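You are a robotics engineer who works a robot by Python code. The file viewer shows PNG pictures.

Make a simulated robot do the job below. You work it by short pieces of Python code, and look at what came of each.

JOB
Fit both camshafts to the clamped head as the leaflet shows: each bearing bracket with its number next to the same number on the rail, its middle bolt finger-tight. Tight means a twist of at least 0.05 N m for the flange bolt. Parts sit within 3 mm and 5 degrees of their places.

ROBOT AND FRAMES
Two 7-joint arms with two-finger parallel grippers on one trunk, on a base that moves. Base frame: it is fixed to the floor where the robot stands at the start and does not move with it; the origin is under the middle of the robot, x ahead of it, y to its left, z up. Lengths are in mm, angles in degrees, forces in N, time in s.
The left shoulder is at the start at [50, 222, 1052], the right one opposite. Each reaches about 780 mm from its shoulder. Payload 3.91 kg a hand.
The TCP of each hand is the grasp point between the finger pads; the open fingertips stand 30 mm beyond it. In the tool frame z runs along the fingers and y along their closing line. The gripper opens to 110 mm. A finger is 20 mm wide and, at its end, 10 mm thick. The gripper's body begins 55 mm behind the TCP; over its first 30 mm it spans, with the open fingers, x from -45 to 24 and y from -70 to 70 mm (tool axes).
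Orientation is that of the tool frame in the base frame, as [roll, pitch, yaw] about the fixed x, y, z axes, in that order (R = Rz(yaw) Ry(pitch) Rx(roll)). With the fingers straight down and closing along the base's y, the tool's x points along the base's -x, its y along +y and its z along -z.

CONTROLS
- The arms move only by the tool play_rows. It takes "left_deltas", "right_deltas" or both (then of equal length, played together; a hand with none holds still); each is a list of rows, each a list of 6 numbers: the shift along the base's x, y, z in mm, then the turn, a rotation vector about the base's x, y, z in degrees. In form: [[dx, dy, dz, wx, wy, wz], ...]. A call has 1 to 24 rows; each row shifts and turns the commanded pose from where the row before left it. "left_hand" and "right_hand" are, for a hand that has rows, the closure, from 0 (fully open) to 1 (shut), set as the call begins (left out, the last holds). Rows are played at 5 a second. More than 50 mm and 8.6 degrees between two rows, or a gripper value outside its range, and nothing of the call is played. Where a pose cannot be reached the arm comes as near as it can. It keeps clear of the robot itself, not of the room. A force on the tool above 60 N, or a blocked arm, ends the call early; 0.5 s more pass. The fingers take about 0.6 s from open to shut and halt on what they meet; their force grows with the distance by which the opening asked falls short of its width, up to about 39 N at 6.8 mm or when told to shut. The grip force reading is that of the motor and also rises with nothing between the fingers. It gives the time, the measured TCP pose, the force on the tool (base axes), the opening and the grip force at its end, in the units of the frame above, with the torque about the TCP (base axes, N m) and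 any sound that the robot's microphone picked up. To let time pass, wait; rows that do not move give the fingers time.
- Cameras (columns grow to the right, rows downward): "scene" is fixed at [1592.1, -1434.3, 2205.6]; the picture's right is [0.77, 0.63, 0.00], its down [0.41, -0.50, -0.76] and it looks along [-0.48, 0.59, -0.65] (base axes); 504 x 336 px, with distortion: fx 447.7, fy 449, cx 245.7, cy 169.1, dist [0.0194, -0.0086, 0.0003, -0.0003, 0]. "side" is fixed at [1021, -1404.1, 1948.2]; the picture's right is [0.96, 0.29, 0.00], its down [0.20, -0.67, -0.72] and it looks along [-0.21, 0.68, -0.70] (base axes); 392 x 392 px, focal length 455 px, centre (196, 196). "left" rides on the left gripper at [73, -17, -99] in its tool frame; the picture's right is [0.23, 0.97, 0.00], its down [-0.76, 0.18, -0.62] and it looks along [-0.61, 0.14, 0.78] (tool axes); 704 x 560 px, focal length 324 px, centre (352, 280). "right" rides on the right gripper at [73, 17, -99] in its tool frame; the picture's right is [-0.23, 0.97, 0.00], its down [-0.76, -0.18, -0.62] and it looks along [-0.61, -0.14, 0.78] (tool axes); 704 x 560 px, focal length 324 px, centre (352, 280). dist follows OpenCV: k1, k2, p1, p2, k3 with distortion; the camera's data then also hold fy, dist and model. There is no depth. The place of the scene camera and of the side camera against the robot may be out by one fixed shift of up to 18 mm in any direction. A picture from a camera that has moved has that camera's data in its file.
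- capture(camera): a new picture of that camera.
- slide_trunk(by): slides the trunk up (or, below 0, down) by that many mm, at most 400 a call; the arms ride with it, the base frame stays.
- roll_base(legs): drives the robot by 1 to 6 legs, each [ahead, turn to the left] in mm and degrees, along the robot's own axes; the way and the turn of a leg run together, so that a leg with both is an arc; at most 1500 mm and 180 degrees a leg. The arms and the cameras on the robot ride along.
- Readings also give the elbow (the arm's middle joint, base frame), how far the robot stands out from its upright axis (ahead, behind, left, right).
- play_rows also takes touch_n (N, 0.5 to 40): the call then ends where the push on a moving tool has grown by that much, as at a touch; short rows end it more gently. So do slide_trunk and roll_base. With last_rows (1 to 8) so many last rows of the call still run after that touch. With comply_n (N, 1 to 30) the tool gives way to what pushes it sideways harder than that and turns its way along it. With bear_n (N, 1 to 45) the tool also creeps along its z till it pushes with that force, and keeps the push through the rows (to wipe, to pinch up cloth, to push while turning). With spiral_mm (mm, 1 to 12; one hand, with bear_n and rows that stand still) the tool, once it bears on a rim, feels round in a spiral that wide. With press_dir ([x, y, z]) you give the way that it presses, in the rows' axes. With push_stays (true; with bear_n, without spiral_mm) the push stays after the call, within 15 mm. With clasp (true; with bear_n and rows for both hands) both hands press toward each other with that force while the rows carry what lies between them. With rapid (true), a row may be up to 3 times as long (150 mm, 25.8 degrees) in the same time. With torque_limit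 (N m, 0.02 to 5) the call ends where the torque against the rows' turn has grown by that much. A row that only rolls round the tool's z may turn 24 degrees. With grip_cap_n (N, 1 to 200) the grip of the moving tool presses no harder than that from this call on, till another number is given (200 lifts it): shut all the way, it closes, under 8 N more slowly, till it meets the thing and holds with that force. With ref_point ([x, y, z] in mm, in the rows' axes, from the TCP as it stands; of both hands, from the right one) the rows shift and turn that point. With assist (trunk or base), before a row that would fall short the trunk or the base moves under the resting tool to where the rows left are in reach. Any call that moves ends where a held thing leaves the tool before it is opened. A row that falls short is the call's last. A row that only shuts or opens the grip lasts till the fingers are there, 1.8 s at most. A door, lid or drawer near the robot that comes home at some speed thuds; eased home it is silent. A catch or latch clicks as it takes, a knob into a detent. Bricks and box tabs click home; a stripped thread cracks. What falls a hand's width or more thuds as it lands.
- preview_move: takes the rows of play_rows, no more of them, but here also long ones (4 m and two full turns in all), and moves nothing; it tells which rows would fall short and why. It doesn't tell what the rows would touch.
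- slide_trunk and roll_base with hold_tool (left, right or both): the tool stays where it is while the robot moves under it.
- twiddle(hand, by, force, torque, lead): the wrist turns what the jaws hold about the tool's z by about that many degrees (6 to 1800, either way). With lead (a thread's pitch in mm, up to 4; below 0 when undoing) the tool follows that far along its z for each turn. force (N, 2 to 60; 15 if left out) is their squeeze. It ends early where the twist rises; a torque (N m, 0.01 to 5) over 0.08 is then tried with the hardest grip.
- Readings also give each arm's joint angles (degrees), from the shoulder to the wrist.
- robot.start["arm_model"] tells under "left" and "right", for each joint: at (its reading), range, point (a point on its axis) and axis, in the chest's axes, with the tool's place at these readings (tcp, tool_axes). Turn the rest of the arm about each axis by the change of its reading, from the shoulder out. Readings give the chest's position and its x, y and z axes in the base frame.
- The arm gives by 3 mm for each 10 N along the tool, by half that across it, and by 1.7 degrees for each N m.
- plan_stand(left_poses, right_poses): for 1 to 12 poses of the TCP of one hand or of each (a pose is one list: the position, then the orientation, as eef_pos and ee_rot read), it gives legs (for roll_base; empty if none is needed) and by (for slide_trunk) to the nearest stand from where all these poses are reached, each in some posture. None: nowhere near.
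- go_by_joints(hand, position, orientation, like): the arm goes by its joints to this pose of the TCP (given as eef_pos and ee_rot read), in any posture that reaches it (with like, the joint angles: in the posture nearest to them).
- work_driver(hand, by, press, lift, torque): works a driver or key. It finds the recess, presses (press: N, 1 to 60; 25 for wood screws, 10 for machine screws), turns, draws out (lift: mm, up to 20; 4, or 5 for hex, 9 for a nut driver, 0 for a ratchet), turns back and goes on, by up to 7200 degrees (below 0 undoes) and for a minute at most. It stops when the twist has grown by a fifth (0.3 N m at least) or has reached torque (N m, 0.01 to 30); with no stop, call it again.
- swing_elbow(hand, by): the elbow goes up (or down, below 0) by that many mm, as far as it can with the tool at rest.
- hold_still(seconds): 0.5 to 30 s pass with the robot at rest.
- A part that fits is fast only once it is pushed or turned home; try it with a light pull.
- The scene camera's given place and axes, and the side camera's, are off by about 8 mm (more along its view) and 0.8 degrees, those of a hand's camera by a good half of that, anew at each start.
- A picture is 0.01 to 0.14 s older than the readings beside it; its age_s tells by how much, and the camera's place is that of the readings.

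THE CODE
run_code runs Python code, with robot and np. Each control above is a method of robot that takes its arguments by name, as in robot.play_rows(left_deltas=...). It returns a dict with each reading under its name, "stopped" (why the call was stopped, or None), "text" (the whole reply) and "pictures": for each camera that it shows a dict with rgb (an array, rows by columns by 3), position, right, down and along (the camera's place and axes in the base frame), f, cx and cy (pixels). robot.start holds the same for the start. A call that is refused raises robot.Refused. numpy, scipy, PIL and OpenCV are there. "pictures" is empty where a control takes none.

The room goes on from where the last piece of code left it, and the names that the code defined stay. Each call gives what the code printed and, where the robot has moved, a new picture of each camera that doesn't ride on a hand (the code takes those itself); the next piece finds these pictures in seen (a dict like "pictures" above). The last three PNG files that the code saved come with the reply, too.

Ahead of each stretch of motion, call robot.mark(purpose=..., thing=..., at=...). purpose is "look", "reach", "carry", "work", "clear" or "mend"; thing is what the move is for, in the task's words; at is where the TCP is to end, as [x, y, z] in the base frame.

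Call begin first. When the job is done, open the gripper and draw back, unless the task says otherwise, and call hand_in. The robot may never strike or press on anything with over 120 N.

Request:
begin()

```text
The code runs in /workdir/runs/start0.
t: 0.0
left_eef_pos: [402.7, -18.7, 1223.8]
left_ee_rot: [-180.0, 0.0, -179.9]
left_contact_force: [0.0, -0.3, 1.2]
left_ft_torque: [0.0, -0.03, 0.01]
left_opening: 109.8
left_gripper_force: 0.1
left_joint angles: [140.9, -5.2, -103.1, 42.5, 138.5, -115.2, 53.0]
left_elbow: [241.0, 176.2, 1277.5]
right_eef_pos: [259.9, -368.2, 1221.5]
right_ee_rot: [-180.0, 0.0, -179.9]
right_contact_force: [0.2, -0.5, 0.5]
right_ft_torque: [0.01, -0.02, -0.01]
right_opening: 110.0
right_gripper_force: 0.0
right_joint angles: [15.1, 138.2, 16.1, 90.3, 142.9, -115.2, 13.5]
right_elbow: [9.0, -416.3, 1274.4]
trunk travel left (down, up): [-294.0, 188.0]
robot x, y, heading: [0.4, 2.5, 0.4]
stands out: [451.0, 293.0, 293.0, 485.0]
chest position: [1.0, 0.1, 1052.7]
chest axes: [[1.0, 0.0, 0.0], [0.0, 1.0, 0.0], [0.0, 0.0, 1.0]]
at 0 s; pictures: scene, side
```

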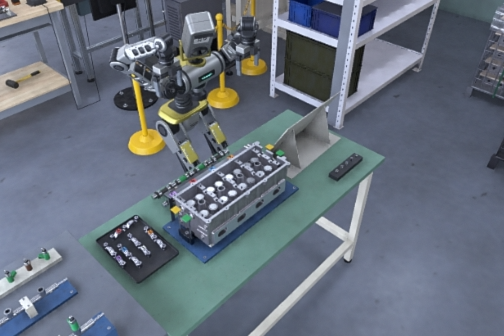

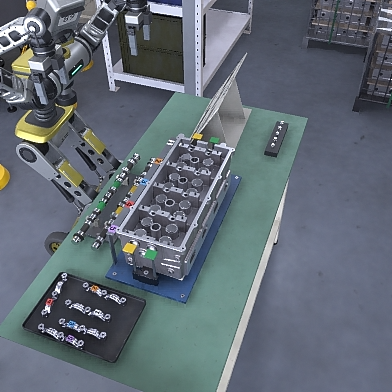

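```python
from PIL import Image
import cv2, os
print(robot.start.keys())
print(robot.start['arm_model'])
P={}
for c in ['scene','side','left','right']:
    r=robot.capture(camera=c)
    p=r['pictures'][c]; P[c]=p
    print(c,{k:v for k,v in p.items() if k!='rgb'})
def save(p,name,s=1,crop=None):
    a=p['rgb'] if isinstance(p,dict) else p
    if crop: a=a[crop[1]:crop[3],crop[0]:crop[2]]
    a=cv2.resize(a,None,fx=s,fy=s,interpolation=cv2.INTER_CUBIC)
    Image.fromarray(a).save(name)
save(P['left'],'l.png',1.5);save(P['right'],'r.png',1.5);save(P['side'],'s.png',3)
```

```text
dict_keys(['stopped', 'text', 't', 'left_eef_pos', 'left_ee_rot', 'left_contact_force', 'left_ft_torque', 'left_opening', 'left_gripper_force', 'left_joint angles', 'left_elbow', 'right_eef_pos', 'right_ee_rot', 'right_contact_force', 'right_ft_torque', 'right_opening', 'right_gripper_force', 'right_joint angles', 'right_elbow', 'trunk travel left (down, up)', 'robot x, y, heading', 'stands out', 'chest position', 'chest axes', 'pictures', 'arm_model'])
{'left': {'at': [140.85, -5.23, -103.12, 42.49, 138.55, -115.17, 53.05], 'range': [[-66.0, 170.0], [-23.0, 147.0], [-147.0, 147.0], [2.0, 144.0], [-164.0, 164.0], [-115.0, 115.0], [-172.0, 172.0]], 'point': [[50.0, 157.8, 0.0], [50.0, 222.2, 0.0], [106.1, 214.1, 68.9], [239.5, 175.7, 225.6], [296.4, 122.2, 278.4], [403.1, -19.2, 361.9], [403.1, -19.3, 306.9]], 'axis': [[0.0, -1.0, 0.0], [-0.7755, 0.0, 0.6313], [-0.6287, 0.0911, -0.7723], [0.7683, 0.226, -0.5988], [-0.5446, 0.7223, -0.4262], [-0.7984, -0.6021, -0.0001], [-0.0007, 0.0008, 1.0]], 'slides': [False, False, False, False, False, False, False], 'tcp': [403.2, -19.4, 171.9], 'tool_axes': [[-1.0, -0.0012, -0.0007], [-0.0012, 1.0, -0.0008], [0.0007, -0.0008, -1.0]]}, 'right': {'at': [15.13,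 138.18, 16.13, 90.33, 142.89, -115.16, 13.48], 'range': [[-66.0, 170.0], [-23.0, 147.0], [-147.0, 147.0], [2.0, 144.0], [-164.0, 164.0], [-115.0, 115.0], [-172.0, 172.0]], 'point': [[50.0, -157.8, 0.0], [50.0, -222.2, 0.0], [32.6, -281.8, 64.2], [9.7, -416.5, 222.7], [87.0, -410.4, 276.3], [259.4, -369.1, 359.6], [259.4, -369.1, 304.6]], 'axis': [[0.0, -1.0, 0.0], [-0.9653, 0.0, -0.261], [-0.1945, -0.6668, 0.7194], [-0.4354, 0.7159, 0.5459], [0.8801, 0.2109, 0.4254], [0.2329, -0.9725, 0.0002], [0.0002, -0.0001, -1.0]], 'slides': [False, False, False, False, False, False, False], 'tcp': [259.4, -369.1, 169.6], 'tool_axes': [[-1.0, 0.0001, -0.0002], [0.0001, 1.0, -0.0001], [0.0002, -0.0001, -1.0]]}}
scene {'position': array([ 1592.1, -1434.3,  2205.6]), 'right': array([0.7739, 0.6334, 0.    ]), 'down': array([ 0.4129, -0.5044, -0.7584]), 'along': array([-0.4803,  0.5869, -0.6518]), 'f': 447.7, 'cx': 245.7, 'cy': 169.1, 'fy': 449.0, 'dist': array([ 0.0194, -0.0086,  0.0003, -0.0003,  0.    ]), 'model': 'radial', 'age_s': 0.049}
side {'position': array([ 1021. , -1404.1,  1948.2]), 'right': array([0.9566, 0.2915, 0.    ]), 'down': array([ 0.2037, -0.6684, -0.7153]), 'along': array([-0.2085,  0.6843, -0.6988]), 'f': 454.6, 'cx': 196.0, 'cy': 196.0, 'age_s': 0.051}
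left {'position': array([ 329.4,  -34.9, 1322.4]), 'right': array([-2.273e-01,  9.738e-01,  5.000e-04]), 'down': array([0.7616, 0.1775, 0.6234]), 'along': array([ 0.607,  0.142, -0.782]), 'f': 323.5, 'cx': 352.0, 'cy': 280.0, 'age_s': 0.015}
right {'position': array([ 186., -351., 1320.]), 'right': array([2.279e-01, 9.737e-01, 1.000e-04]), 'down': array([ 0.7615, -0.1783,  0.6231]), 'along': array([ 0.6068, -0.142 , -0.7821]), 'f': 323.5, 'cx': 352.0, 'cy': 280.0, 'age_s': 0.043}
at 0 s; pictures: l.png, r.png, s.png
```

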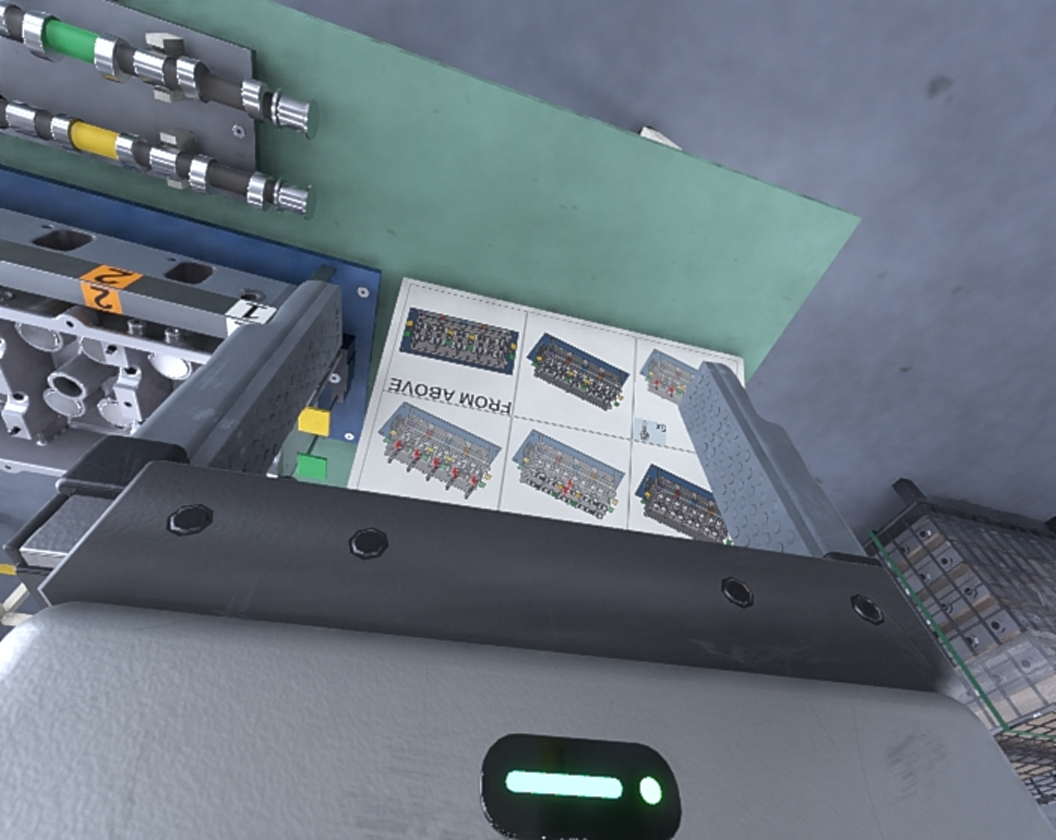

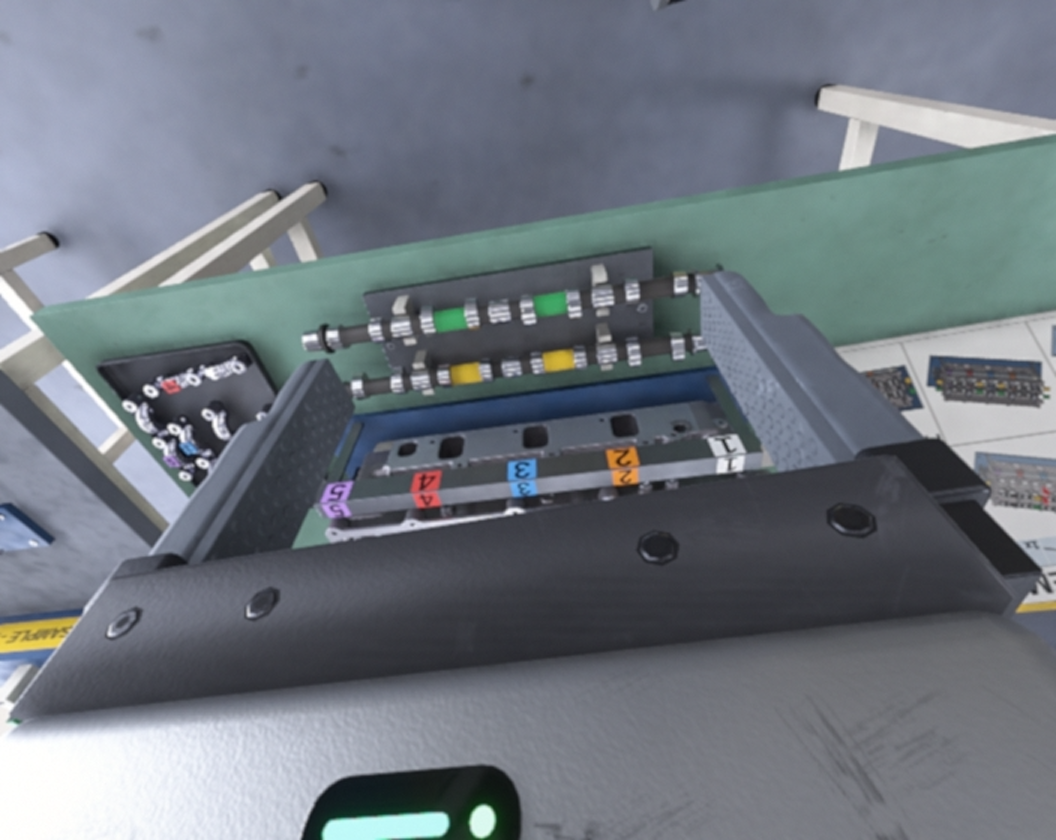

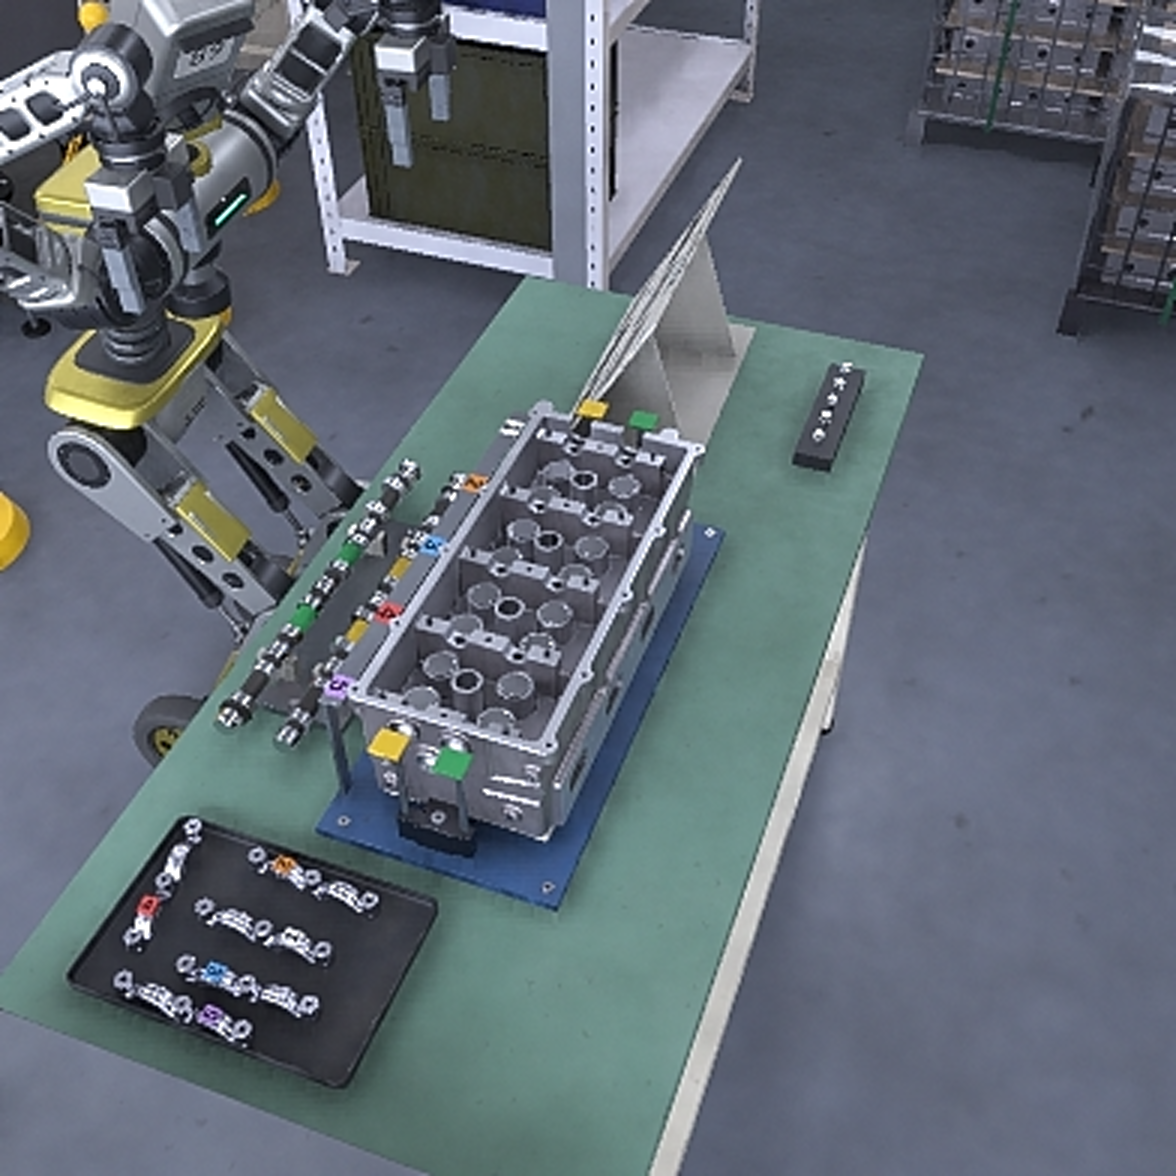

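```python
from scipy.spatial.transform import Rotation as Rot
np.set_printoptions(precision=2,suppress=True,linewidth=160)
def ray(p,u,v):
    if 'dist' in p:
        K=np.array([[p['f'],0,p['cx']],[0,p['fy'],p['cy']],[0,0,1]])
        x,y=cv2.undistortPoints(np.array([[[u,v]]],float),K,np.array(p['dist']))[0,0]
    else: x=(u-p['cx'])/p['f']; y=(v-p['cy'])/p['f']
    d=p['along']+x*p['right']+y*p['down']; return np.array(p['position'],float),d/np.linalg.norm(d)
def atz(p,u,v,z):
    o,d=ray(p,u,v); return o+d*(z-o[2])/d[2]
def tri(obs):
    A=np.zeros((3,3));b=np.zeros(3);R=[]
    for p,u,v in obs:
        o,d=ray(p,u,v);M=np.eye(3)-np.outer(d,d);A+=M;b+=M@o;R.append((M,o))
    x=np.linalg.solve(A,b);return x,np.array([np.linalg.norm(M@(x-o)) for M,o in R])
def proj(p,X):
    d=np.asarray(X,float)-p['position'];z=d@p['along'];x=d@p['right']/z;y=d@p['down']/z
    if 'dist' in p:
        k=p['dist'];r2=x*x+y*y;s=1+k[0]*r2+k[1]*r2*r2
        return np.stack([p['cx']+p['f']*x*s,p['cy']+p['fy']*y*s],-1)
    return np.stack([p['cx']+p['f']*x,p['cy']+p['f']*y],-1)
P0=dict(P)
L,R_,S,C=P['left'],P['right'],P['side'],P['scene']
print('yellow tag1',tri([(L,315/1.5,420/1.5),(S,593/3,409/3)]))
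print('green tag1',tri([(L,312/1.5,467/1.5),(S,644/3,420/3)]))
print('2 label',tri([(L,102/1.5,297/1.5),(R_,626/1.5,476/1.5),(S,475/3,483/3)]))
print('2 label',tri([(L,102/1.5,297/1.5),(R_,626/1.5,476/1.5)]))
print('5 label',tri([(R_,337/1.5,509/1.5),(S,337/3,686/3)]))
print('table corner',tri([(L,861/1.5,218/1.5),(S,527/3,278/3)]))
print('table corner',tri([(R_,32/1.5,316/1.5),(C,79,240)]))
print('green band',tri([(L,70/1.5,42/1.5),(R_,551/1.5,304/1.5)]),tri([(L,70/1.5,42/1.5),(R_,551/1.5,304/1.5),(S,351/3,552/3)]))
print('yellow band',tri([(L,95/1.5,138/1.5),(R_,559/1.5,361/1.5)]))
print('bolt',tri([(S,819/3,434/3),(C,338,170)]))
save(C,'c.png',4,(130,80,400,300))
save(L['rgb'][::-1,::-1].copy(),'l.png',4,(180,180,490,390))
save(S,'s.png',8,(15,260,155,370))
```

```text
yellow tag1 (array([ 646.62, -161.25,  973.88]), array([2.11, 2.11]))
green tag1 (array([ 709.74, -166.05,  974.47]), array([2.86, 2.86]))
2 label (array([ 560.17, -326.65,  966.2 ]), array([4.58, 8.08, 5.44]))
2 label (array([ 570.89, -333.43,  951.52]), array([0.41, 0.41]))
5 label (array([ 535.45, -644.35,  967.12]), array([2.75, 2.75]))
table corner (array([395.44, 320.59, 822.78]), array([2.37, 2.37]))
table corner (array([ 309.86, -946.53,  813.03]), array([11.94, 11.94]))
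green band (array([ 412.94, -379.57,  841.98]), array([3.22, 3.22])) (array([ 409.92, -370.39,  859.59]), array([ 3.09, 10.5 ,  8.03]))
yellow band (array([ 483.12, -383.95,  839.94]), array([1.11, 1.11]))
bolt (array([888.2 , 141.48, 768.13]), array([0.37, 0.37]))
at 0 s; pictures: c.png, l.png, s.png
```

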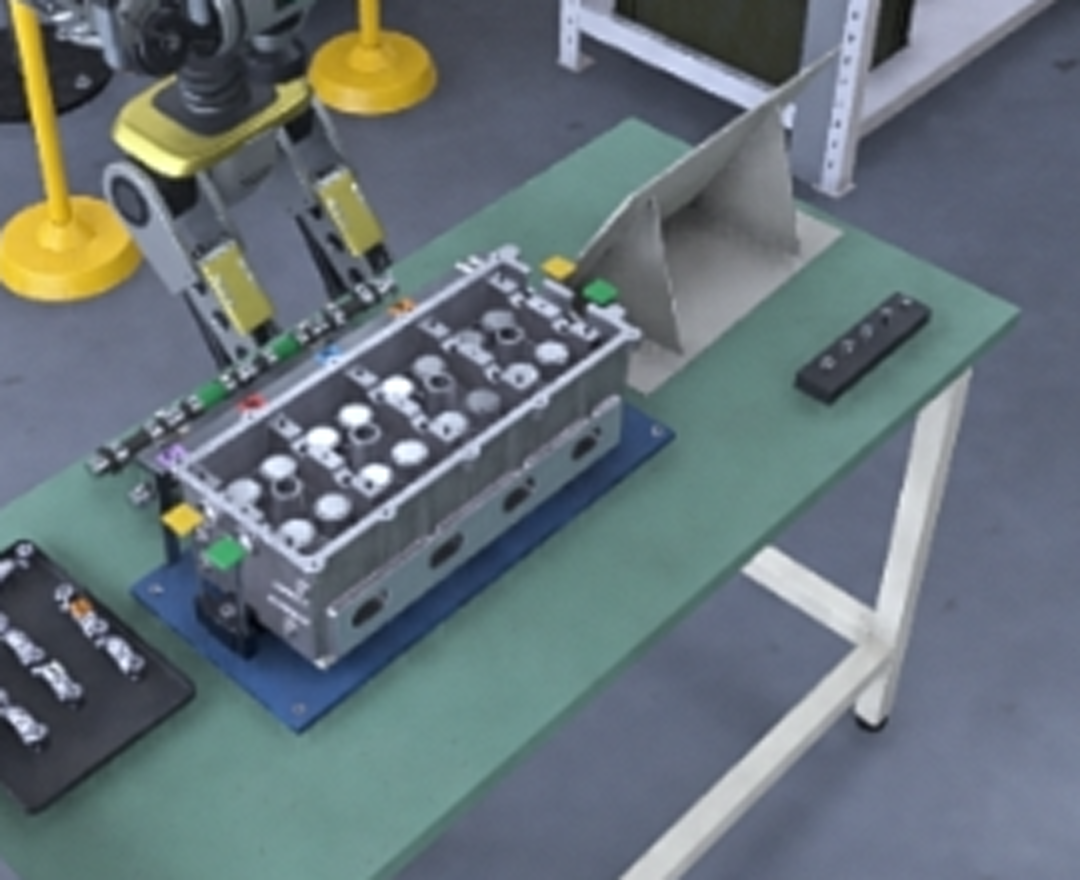

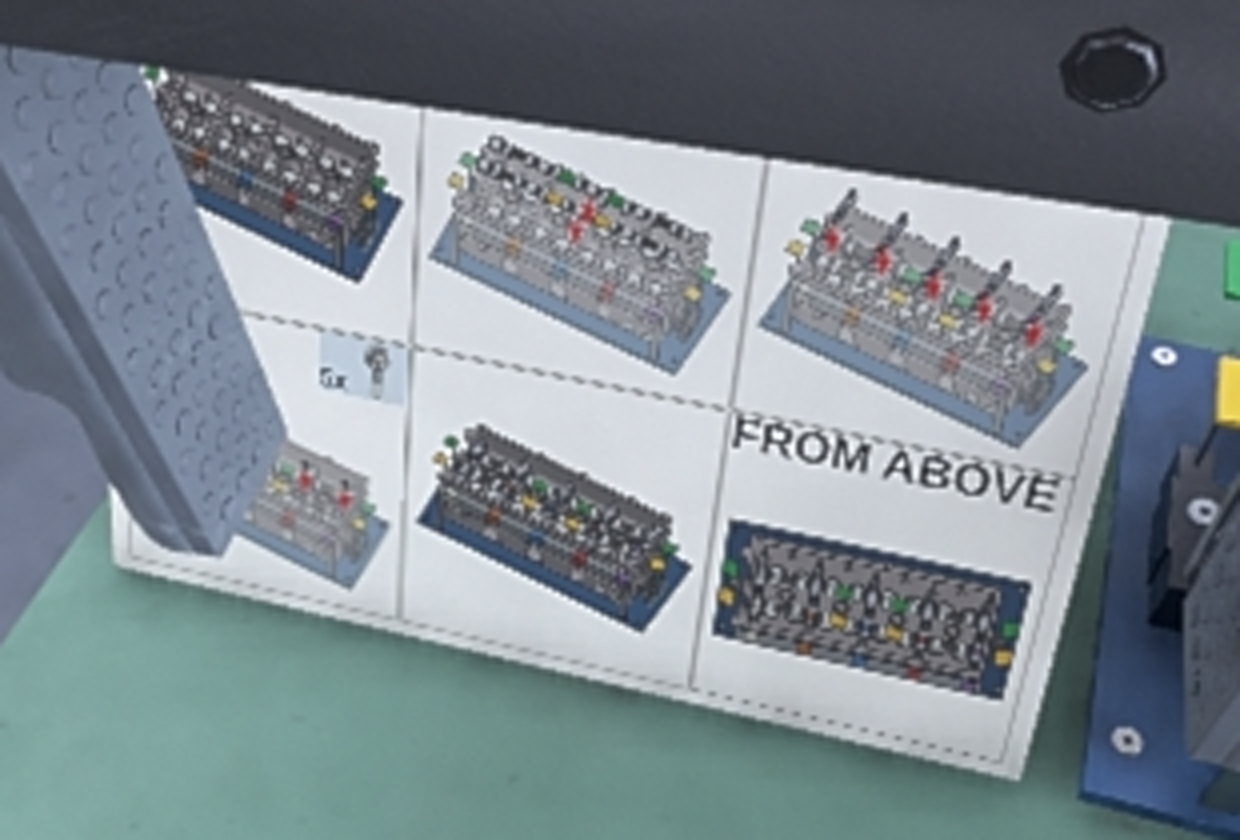

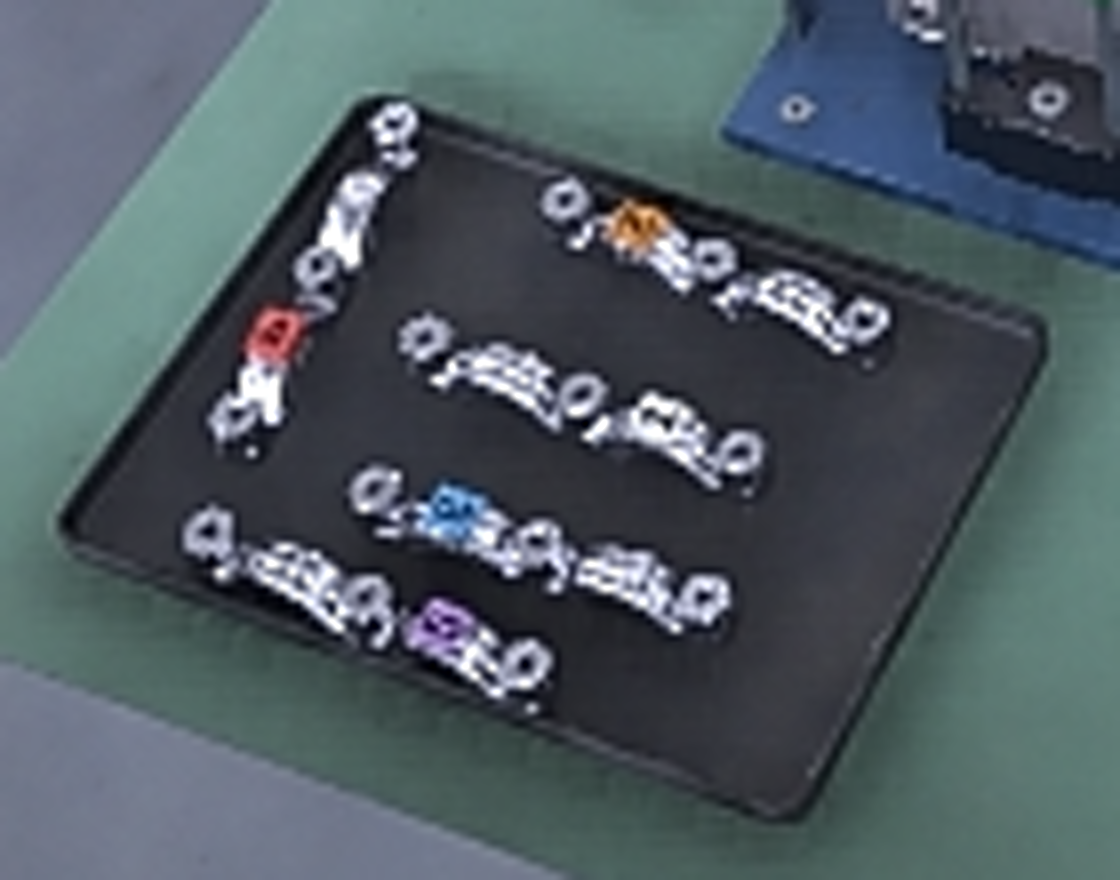

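```python
def c4(u,v): return (C,130+u/4,80+v/4)
def s3(u,v): return (S,u/3,v/3)
print('table NL',tri([c4(635,118),s3(527,278),(L,861/1.5,218/1.5)]))
print('table FL',tri([c4(1021,312),s3(924,355)]))
print('plate FR',tri([c4(299,730),s3(557,908)]))
print('plate FL',tri([c4(676,433),s3(726,530)]))
print('plate NR',tri([c4(132,590),s3(317,829)]))
print('plate NL',tri([(L,380/1.5,270/1.5),(R_,714/1.5,366/1.5)]))
print('leaf top L',tri([c4(838,47),s3(741,158)]))
print('leaf top R',tri([c4(632,196),s3(658,315)]))
for z in [780,800,820]:
    print(z,'table',atz(L,861/1.5,218/1.5,z),atz(S,527/3,278/3,z),atz(S,924/3,355/3,z),atz(R_,32/1.5,316/1.5,z),atz(C,79,240,z),'bolts',atz(S,819/3,434/3,z+35),atz(S,848/3,367/3,z+35),atz(*c4(828,362),z+35),'leaf',atz(L,404/1.5,277/1.5,z),atz(L,743/1.5,357/1.5,z))
def ortho(p,z,x0,x1,y0,y1,s):
    # picture: up = +x, left = +y
    ys=np.arange(y1,y0,-1/s);xs=np.arange(x1,x0,-1/s)
    Y,X=np.meshgrid(ys,xs);W=np.stack([X,Y,np.full_like(X,z)],-1)
    uv=(proj(p,W)).astype(np.float32)
    return cv2.remap(p['rgb'],uv[...,0],uv[...,1],cv2.INTER_CUBIC)
def grid(im,x0,x1,y0,y1,s,step):
    im=im.copy()
    for x in np.arange(np.ceil(x0/step)*step,x1,step):
        v=int(round((x1-x)*s));cv2.line(im,(0,v),(im.shape[1],v),(255,255,0),1) if False else None
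        cv2.putText(im,str(int(x)),(0,v+4),0,0.4,(255,255,0),1)
        for y in np.arange(np.ceil(y0/step)*step,y1,step):
            u=int(round((y1-y)*s));cv2.drawMarker(im,(u,v),(255,0,0),0,5,1)
    for y in np.arange(np.ceil(y0/step)*step,y1,step):
        u=int(round((y1-y)*s));cv2.putText(im,str(int(y)),(u-15,12),0,0.4,(255,255,0),1)
    return im
a=(200,1100,-1100,450,0.8)
save(grid(ortho(S,800,*a),*a,100),'s.png');save(grid(ortho(C,800,*a),*a,100),'c.png')
save(C,'c2.png',3)
```

```text
table NL (array([402.01, 359.75, 798.5 ]), array([29.99, 17.98, 20.03]))
table FL (array([1006.3 ,  432.42,  726.84]), array([4.11, 4.11]))
plate FR (array([ 771.76, -690.47,  773.01]), array([6.4, 6.4]))
plate FL (array([805.  , -73.4 , 751.21]), array([1.03, 1.03]))
plate NR (array([ 490.38, -656.47,  747.93]), array([7.27, 7.27]))
plate NL (array([ 612.46, -169.88,  712.74]), array([7.35, 7.35]))
leaf top L (array([ 698.28,  414.45, 1015.54]), array([4.8, 4.8]))
leaf top R (array([ 693.01,  -34.15, 1029.16]), array([4.78, 4.78]))
780 table [399.2  348.72 780.  ] [372.66 389.34 780.  ] [1005.55  359.18  780.  ] [ 310.21 -999.1   780.  ] [ 293.34 -930.56  780.  ] bolts [893.62  79.53 815.  ] [906.03 244.87 815.  ] [909.1   84.43 815.  ] leaf [ 576.86 -124.28  780.  ] [585.55 311.15 780.  ]
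800 table [396.62 334.57 800.  ] [383.76 358.63 800.  ] [1005.82  328.99  800.  ] [ 305.61 -975.09  800.  ] [ 311.56 -937.63  800.  ] bolts [895.86  53.35 835.  ] [908.06 215.77 835.  ] [918.92  62.58 835.  ] leaf [ 567.73 -120.98  800.  ] [576.1  298.39 800.  ]
820 table [394.05 320.43 820.  ] [394.86 327.93 820.  ] [1006.08  298.81  820.  ] [ 301.01 -951.09  820.  ] [ 329.78 -944.69  820.  ] bolts [898.11  27.16 855.  ] [910.09 186.66 855.  ] [928.74  40.74 855.  ] leaf [ 558.61 -117.69  820.  ] [566.66 285.63 820.  ]
at 0 s; pictures: s.png, c.png, c2.png
```

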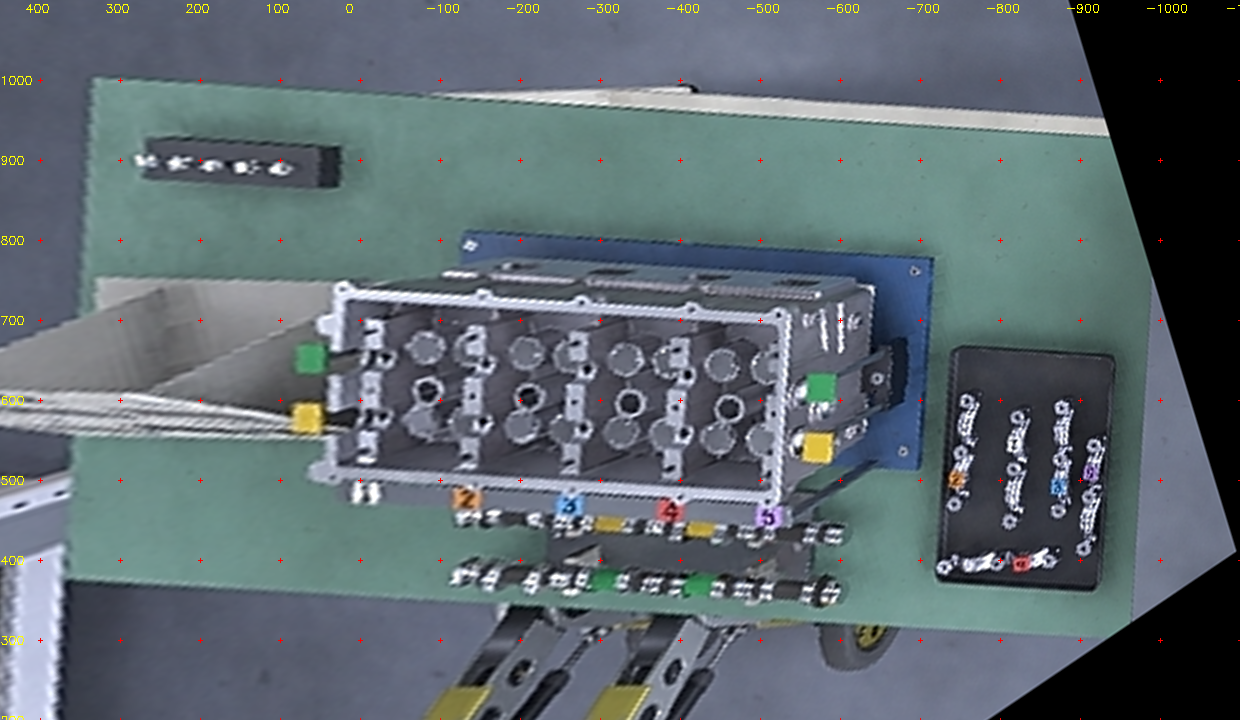

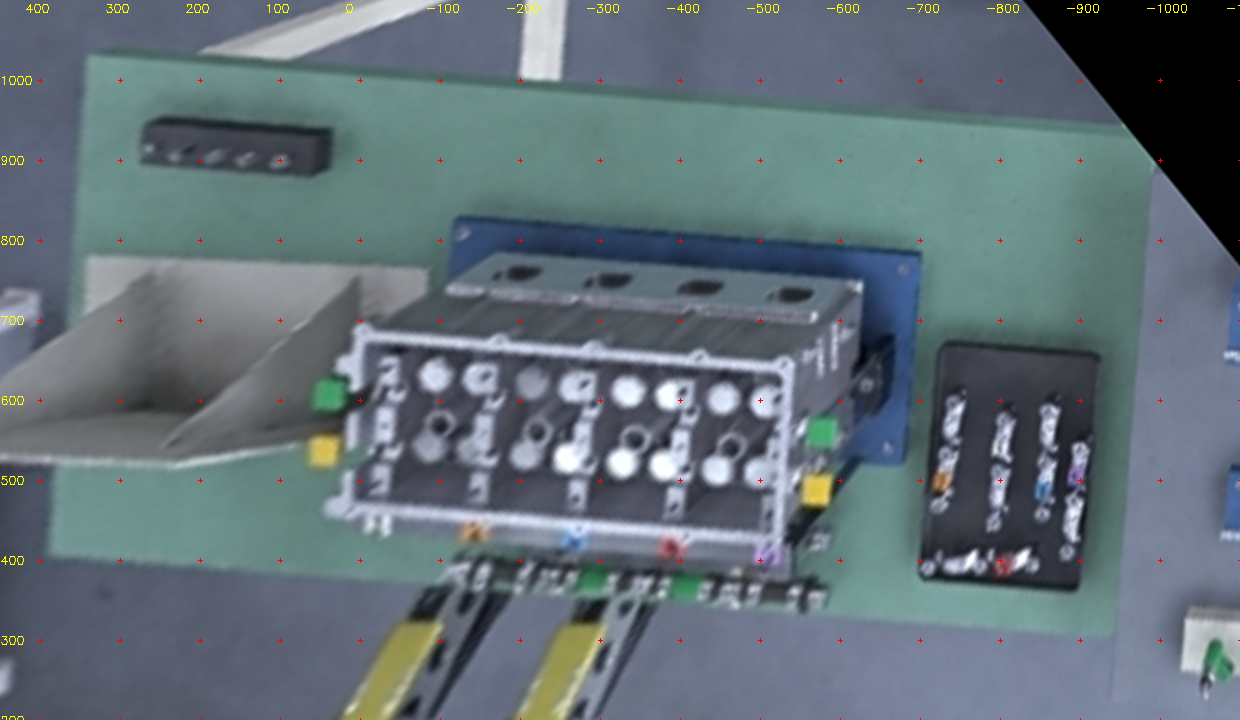

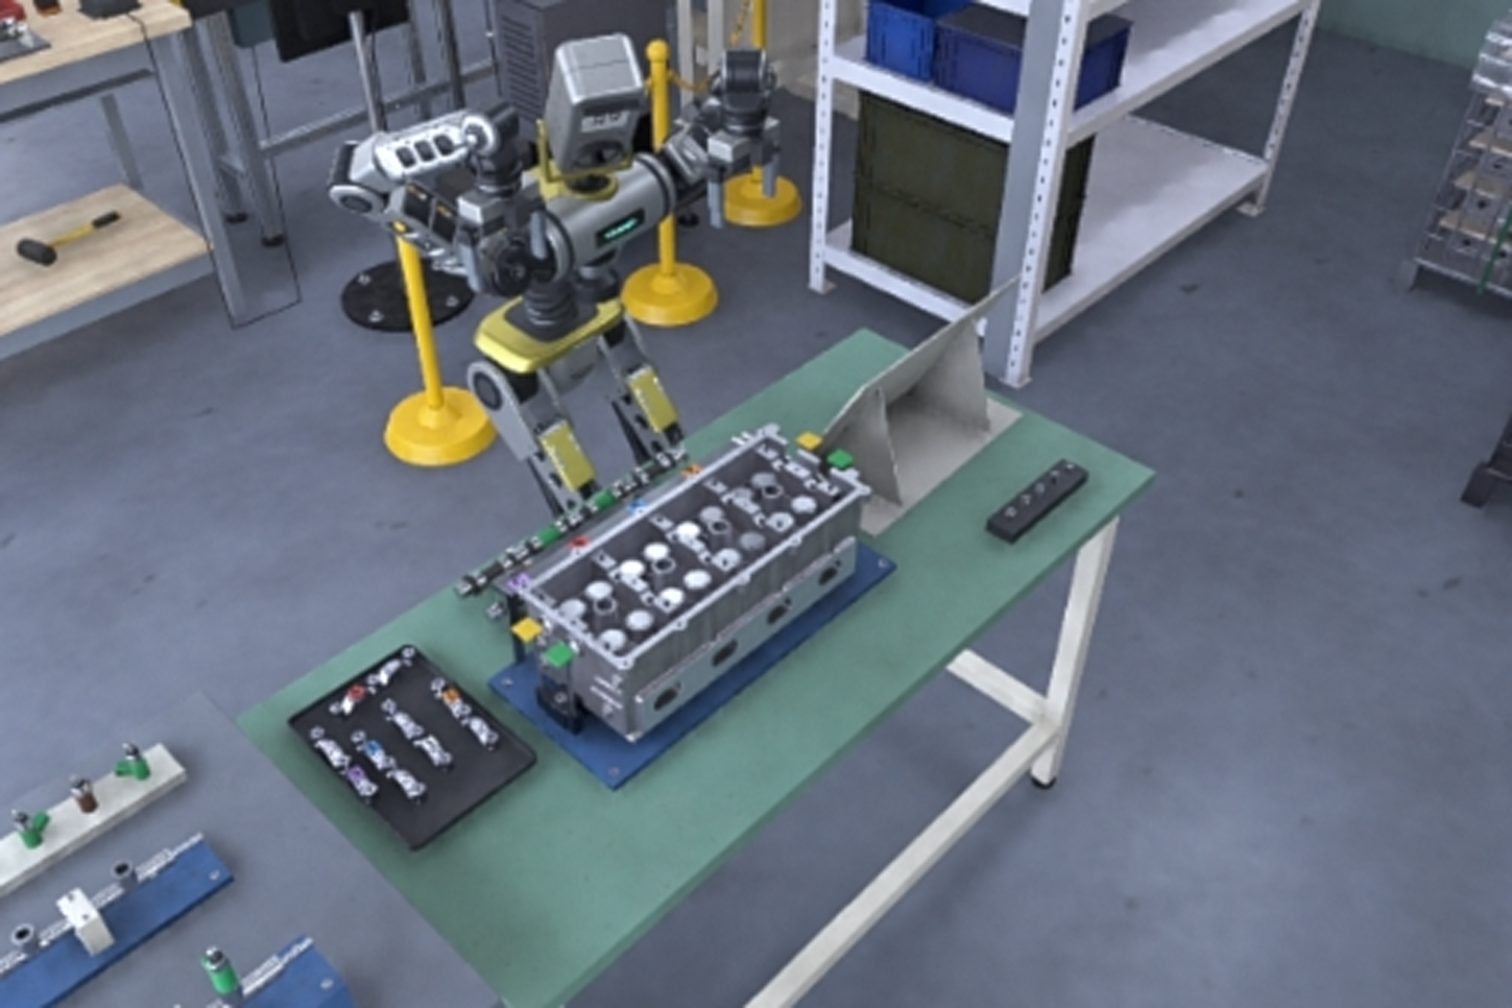

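```python
ST=dict(robot.start)
def upd(r):
    global ST
    if 'left_eef_pos' in r: ST=r
    return r
def Rm(e): return Rot.from_euler('xyz',e,degrees=True).as_matrix()
def Eul(R): return Rot.from_matrix(R).as_euler('xyz',degrees=True)
def RV(v): return Rot.from_rotvec(v,degrees=True).as_matrix()
RD=np.diag([-1.,1,-1])
def down(yaw): return RV([0,0,yaw])@RD
def pose(h): return np.array(ST[h+'_eef_pos'],float),Rm(ST[h+'_ee_rot'])
def rows_to(p0,R0,p1,R1,step=40,astep=7.5,n=None,ease=True):
    d=np.array(p1,float)-p0; w=Rot.from_matrix(R1@R0.T).as_rotvec(degrees=True)
    m=max(np.linalg.norm(d)/step,np.linalg.norm(w)/astep,1e-6)
    if n is None:
        n=int(np.ceil(m)); 
        if ease and n>=3: n+=1
    wt=np.ones(n)
    if ease and n>=4: wt[0]=wt[-1]=0.5
    wt/=wt.sum()
    return [list(np.r_[d*k,w*k]) for k in wt]
def show(r,h):
    print('t',r['t'],'stop',r['stopped'],'|',h,np.array(r[h+'_eef_pos']),np.array(r[h+'_ee_rot']),'F',np.array(r[h+'_contact_force']),'T',np.array(r[h+'_ft_torque']),'open',r[h+'_opening'],'gf',r[h+'_gripper_force'])
CAM={}
for h in ['left','right']:
    p,R=pose(h);q=P0[h]
    CAM[h]=(R.T@(q['position']-p),R.T@np.stack([q['right'],q['down'],q['along']],1))
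    print(CAM[h])
def camat(h,p,R):
    t,M=CAM[h];M=R@M
    return dict(position=np.array(p)+R@t,right=M[:,0],down=M[:,1],along=M[:,2],f=323.5,cx=352.,cy=280.)
leaf=np.array([[565,-120,805],[580,298,805],[715,292,1050],[697,-127,1050]])
print(proj(L,leaf))
for pos,pit,yw in [([470,110,1075],-48,-6),([450,100,1090],-50,-8)]:
    R1=RV([0,0,yw])@RV([0,pit,0])@RD
    print(proj(camat('left',pos,R1),leaf).tolist())
    print(robot.preview_move(left_deltas=rows_to(*pose('left'),pos,R1))['text'])
ps=[[412,-430,860,*Eul(down(-93))],[700,-430,970,*Eul(down(-93))],[700,-430,1060,*Eul(down(-93))],[675,-225,980,*Eul(down(-3))],[655,-640,980,*Eul(down(-3))],[500,-930,830,*Eul(down(177))],[400,-810,830,*Eul(down(93))]]
print(robot.plan_stand(right_poses=[[float(x) for x in p] for p in ps]))
```

```text
(array([ 73.33, -16.07, -98.6 ]), array([[ 0.23, -0.76, -0.61],
       [ 0.97,  0.18,  0.14],
       [-0.  , -0.62,  0.78]]))
(array([ 73.87,  17.33, -98.5 ]), array([[-0.23, -0.76, -0.61],
       [ 0.97, -0.18, -0.14],
       [-0.  , -0.62,  0.78]]))
[[269.43 184.42]
 [494.98 241.12]
 [503.13 399.23]
 [219.43 351.73]]
[[88.64460528905585, -144.65110699997024], [630.7927992988486, -5.16673217202532], [498.4762127439365, 296.7517970943725], [124.683850335541, 230.0120612951678]]
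every row is in reach
[[131.96462342146953, -131.8309879739353], [647.7580011579425, -18.436616733704], [511.7249738337966, 280.6009613935789], [160.85491437801767, 217.07838406466175]]
every row is in reach
{'stopped': None, 'text': 'legs: [[0.0, -68.2], [403.9, 0.0], [0.0, 83.2]]\nby: 100.0', 'legs': [[0.0, -68.2], [403.9, 0.0], [0.0, 83.2]], 'by': 100.0, 'pictures': {}}
at 0 s; pictures: scene, side
```

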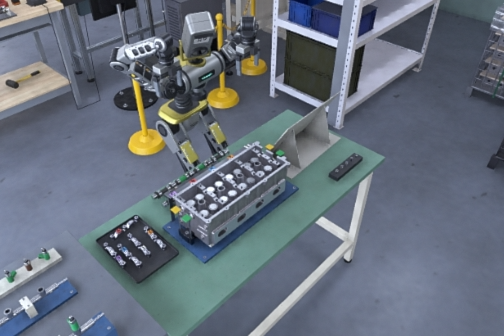

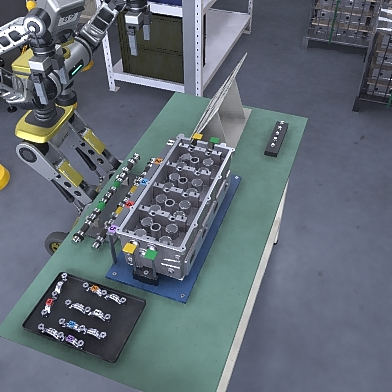

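```python
for pos,pit,yw in [([470,110,1020],-45,-6),([470,110,1030],-42,-8),([480,110,1040],-36,-8),([490,115,1045],-33,-10)]:
    R1=RV([0,0,yw])@RV([0,pit,0])@RD
    print(np.round(proj(camat('left',pos,R1),leaf)).tolist())
    print(robot.preview_move(left_deltas=rows_to(*pose('left'),pos,R1))['text'])
for n,(u,v) in dict(shelf1=(820,290),shelf2=(1015,383),shelf3=(1250,212),post1=(437,432),post2=(670,302),post3=(758,205),legFL=(1043,783),crate=(1408,290),dark=(1470,500)).items(): print(n,atz(C,u/3,v/3,0))
for n,(u,v) in dict(shelf1=(342,268),shelf3=(743,98),crate1=(1068,335),crate2=(915,142),wheel=(168,770)).items(): print(n,atz(S,u/3,v/3,0))
for n,(u,v) in dict(legNL=(822,97),legNR=(320,190),leg2=(272,198),leg3=(52,240),x=(665,5)).items(): print(n,atz(R_,u/1.5,v/1.5,0))
```

```text
[[80.0, -49.0], [610.0, 74.0], [492.0, 354.0], [109.0, 293.0]]
every row is in reach
[[103.0, -24.0], [608.0, 73.0], [502.0, 358.0], [121.0, 298.0]]
every row is in reach
[[109.0, -4.0], [591.0, 84.0], [507.0, 369.0], [109.0, 312.0]]
every row is in reach
[[113.0, 10.0], [591.0, 78.0], [518.0, 375.0], [107.0, 320.0]]
every row is in reach
shelf1 [-487.   1512.01    0.  ]
shelf2 [ 233.68 1463.16    0.  ]
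shelf3 [ 340.04 2824.18    0.  ]
post1 [-854.68  280.1     0.  ]
post2 [-801.03 1165.6     0.  ]
post3 [-975.79 1815.9     0.  ]
legFL [990.72 282.31   0.  ]
crate [ 919.22 2657.43    0.  ]
dark [1380.45 1745.68    0.  ]
shelf1 [-552.51 1489.24    0.  ]
shelf3 [ 258.27 2818.53    0.  ]
crate1 [1332.08 1730.66    0.  ]
crate2 [ 829.27 2672.6     0.  ]
wheel [-146.35 -164.6     0.  ]
legNL [448.5  273.95   0.  ]
legNR [ 367.53 -932.74    0.  ]
leg2 [  356.92 -1061.1      0.  ]
leg3 [  317.27 -1694.01     0.  ]
x [205.96 -64.52   0.  ]
at 0 s; pictures: scene, side
```

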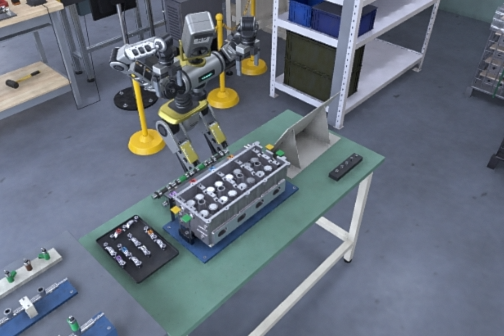

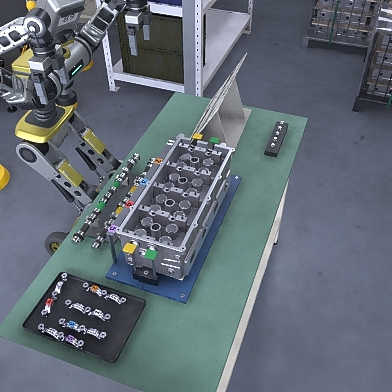

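```python
def fl(rows): return [[float(x) for x in r] for r in rows]
def play(h,rows,hand=None,quiet=False,**kw):
    a={h+'_deltas':fl(rows)}
    if hand is not None: a[h+'_hand']=float(hand)
    r=upd(robot.play_rows(**a,**kw))
    if not quiet: show(r,h)
    return r
def move(h,p,R=None,hand=None,step=40,n=None,**kw):
    p0,R0=pose(h)
    return play(h,rows_to(p0,R0,p,R0 if R is None else R,step=step,n=n),hand,**kw)
def mark(pu,th,at): robot.mark(purpose=pu,thing=th,at=[float(x) for x in at])
PIC={}
def cap(c,name):
    r=robot.capture(camera=c);p=r['pictures'][c]
    if c in('left','right'): p['tcp']=pose(c);p['open']=ST[c+'_opening']
    p['cam']=c;p['base']=ST['robot x, y, heading']
    PIC[name]=p;return p
def flip(p): return (p['rgb'] if isinstance(p,dict) else p)[::-1,::-1].copy()
pos=[480,105,1055];R1=RV([0,0,-9])@RV([0,-40,0])@RD
mark('look','leaflet',pos)
r=move('left',pos,R1)
p=cap('left','leaf1');save(flip(p),'l.png',2.6,(80,180,640,560))
print(r['text'])
```

```text
t 1.9 stop None | left [ 482.6  102.8 1055.1] [-179.8   40.1  170.9] F [-0.7 -0.2 -0.7] T [-0.02  0.   -0.02] open 109.8 gf 0.1
t: 1.9
left_eef_pos: [482.6, 102.8, 1055.1]
left_ee_rot: [-179.8, 40.1, 170.9]
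left_contact_force: [-0.7, -0.2, -0.7]
left_ft_torque: [-0.02, 0.0, -0.02]
left_opening: 109.8
left_gripper_force: 0.1
left_joint angles: [140.1, 33.7, -119.3, 112.6, 90.7, -59.2, 69.1]
left_elbow: [219.9, 374.5, 1245.0]
right_eef_pos: [259.9, -368.3, 1221.6]
right_ee_rot: [-180.0, 0.0, -179.9]
right_contact_force: [0.3, -0.3, -0.9]
right_ft_torque: [-0.03, 0.0, 0.01]
right_opening: 110.0
right_gripper_force: 0.1
right_joint angles: [15.1, 138.2, 16.1, 90.3, 142.9, -115.2, 13.5]
right_elbow: [9.0, -416.3, 1274.4]
left joints allow a turn about the tool's z of: [240.0, -100.0]
trunk travel left (down, up): [-294.0, 188.0]
robot x, y, heading: [0.4, 2.5, 0.4]
stands out: [518.0, 293.0, 442.0, 485.0]
chest position: [1.0, 0.1, 1052.6]
chest axes: [[1.0, 0.0, 0.0], [0.0, 1.0, 0.0], [0.0, 0.0, 1.0]]
at 2 s; pictures: scene, side, l.png
```

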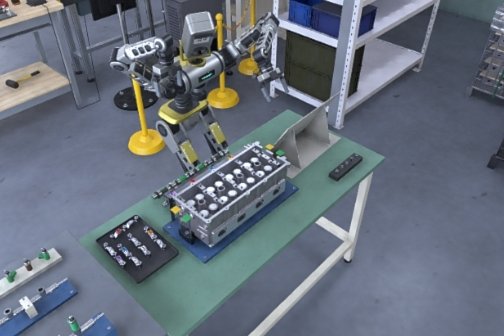

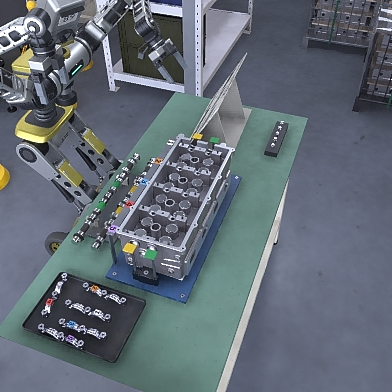

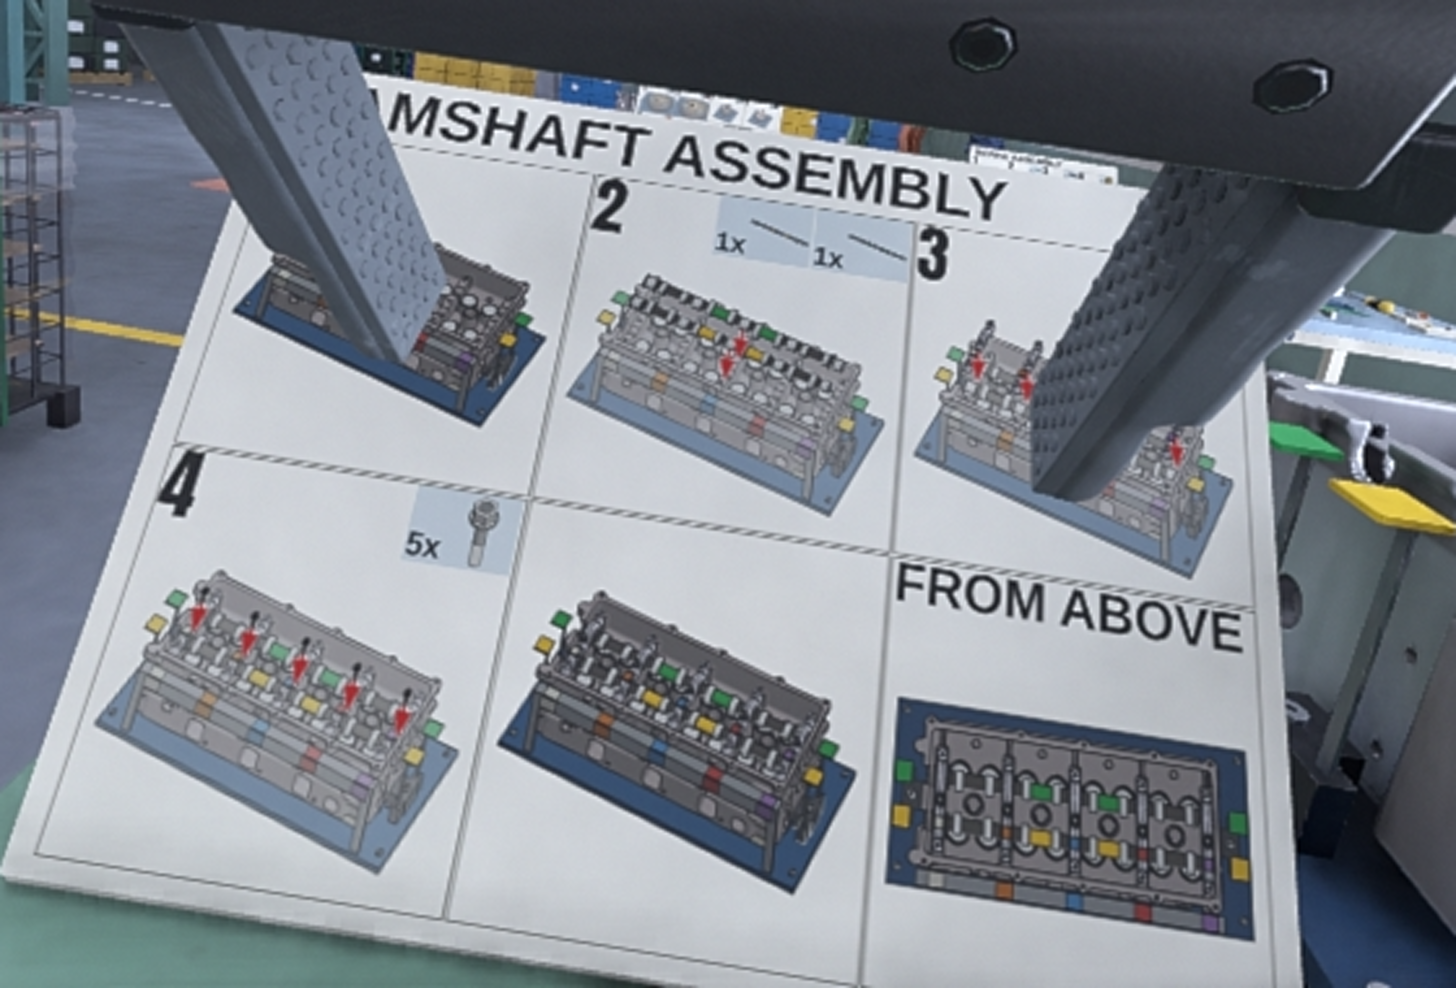

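```python
f=flip(PIC['leaf1'])
def cr(x0,y0,x1,y1): return (int(80+x0/2.6),int(180+y0/2.6),int(80+x1/2.6),int(180+y1/2.6))
save(f,'a.png',9,cr(880,690,1270,950))
save(f,'b.png',10,cr(570,200,920,470))
a=np.vstack([cv2.resize(R_['rgb'][165:285,190:490],None,fx=4.5,fy=4.5,interpolation=cv2.INTER_CUBIC),cv2.resize(L['rgb'][0:160,0:300],None,fx=4.5,fy=4.5,interpolation=cv2.INTER_CUBIC)])
save(a,'c.png')
```

```text
at 2 s; pictures: a.png, b.png, c.png
```

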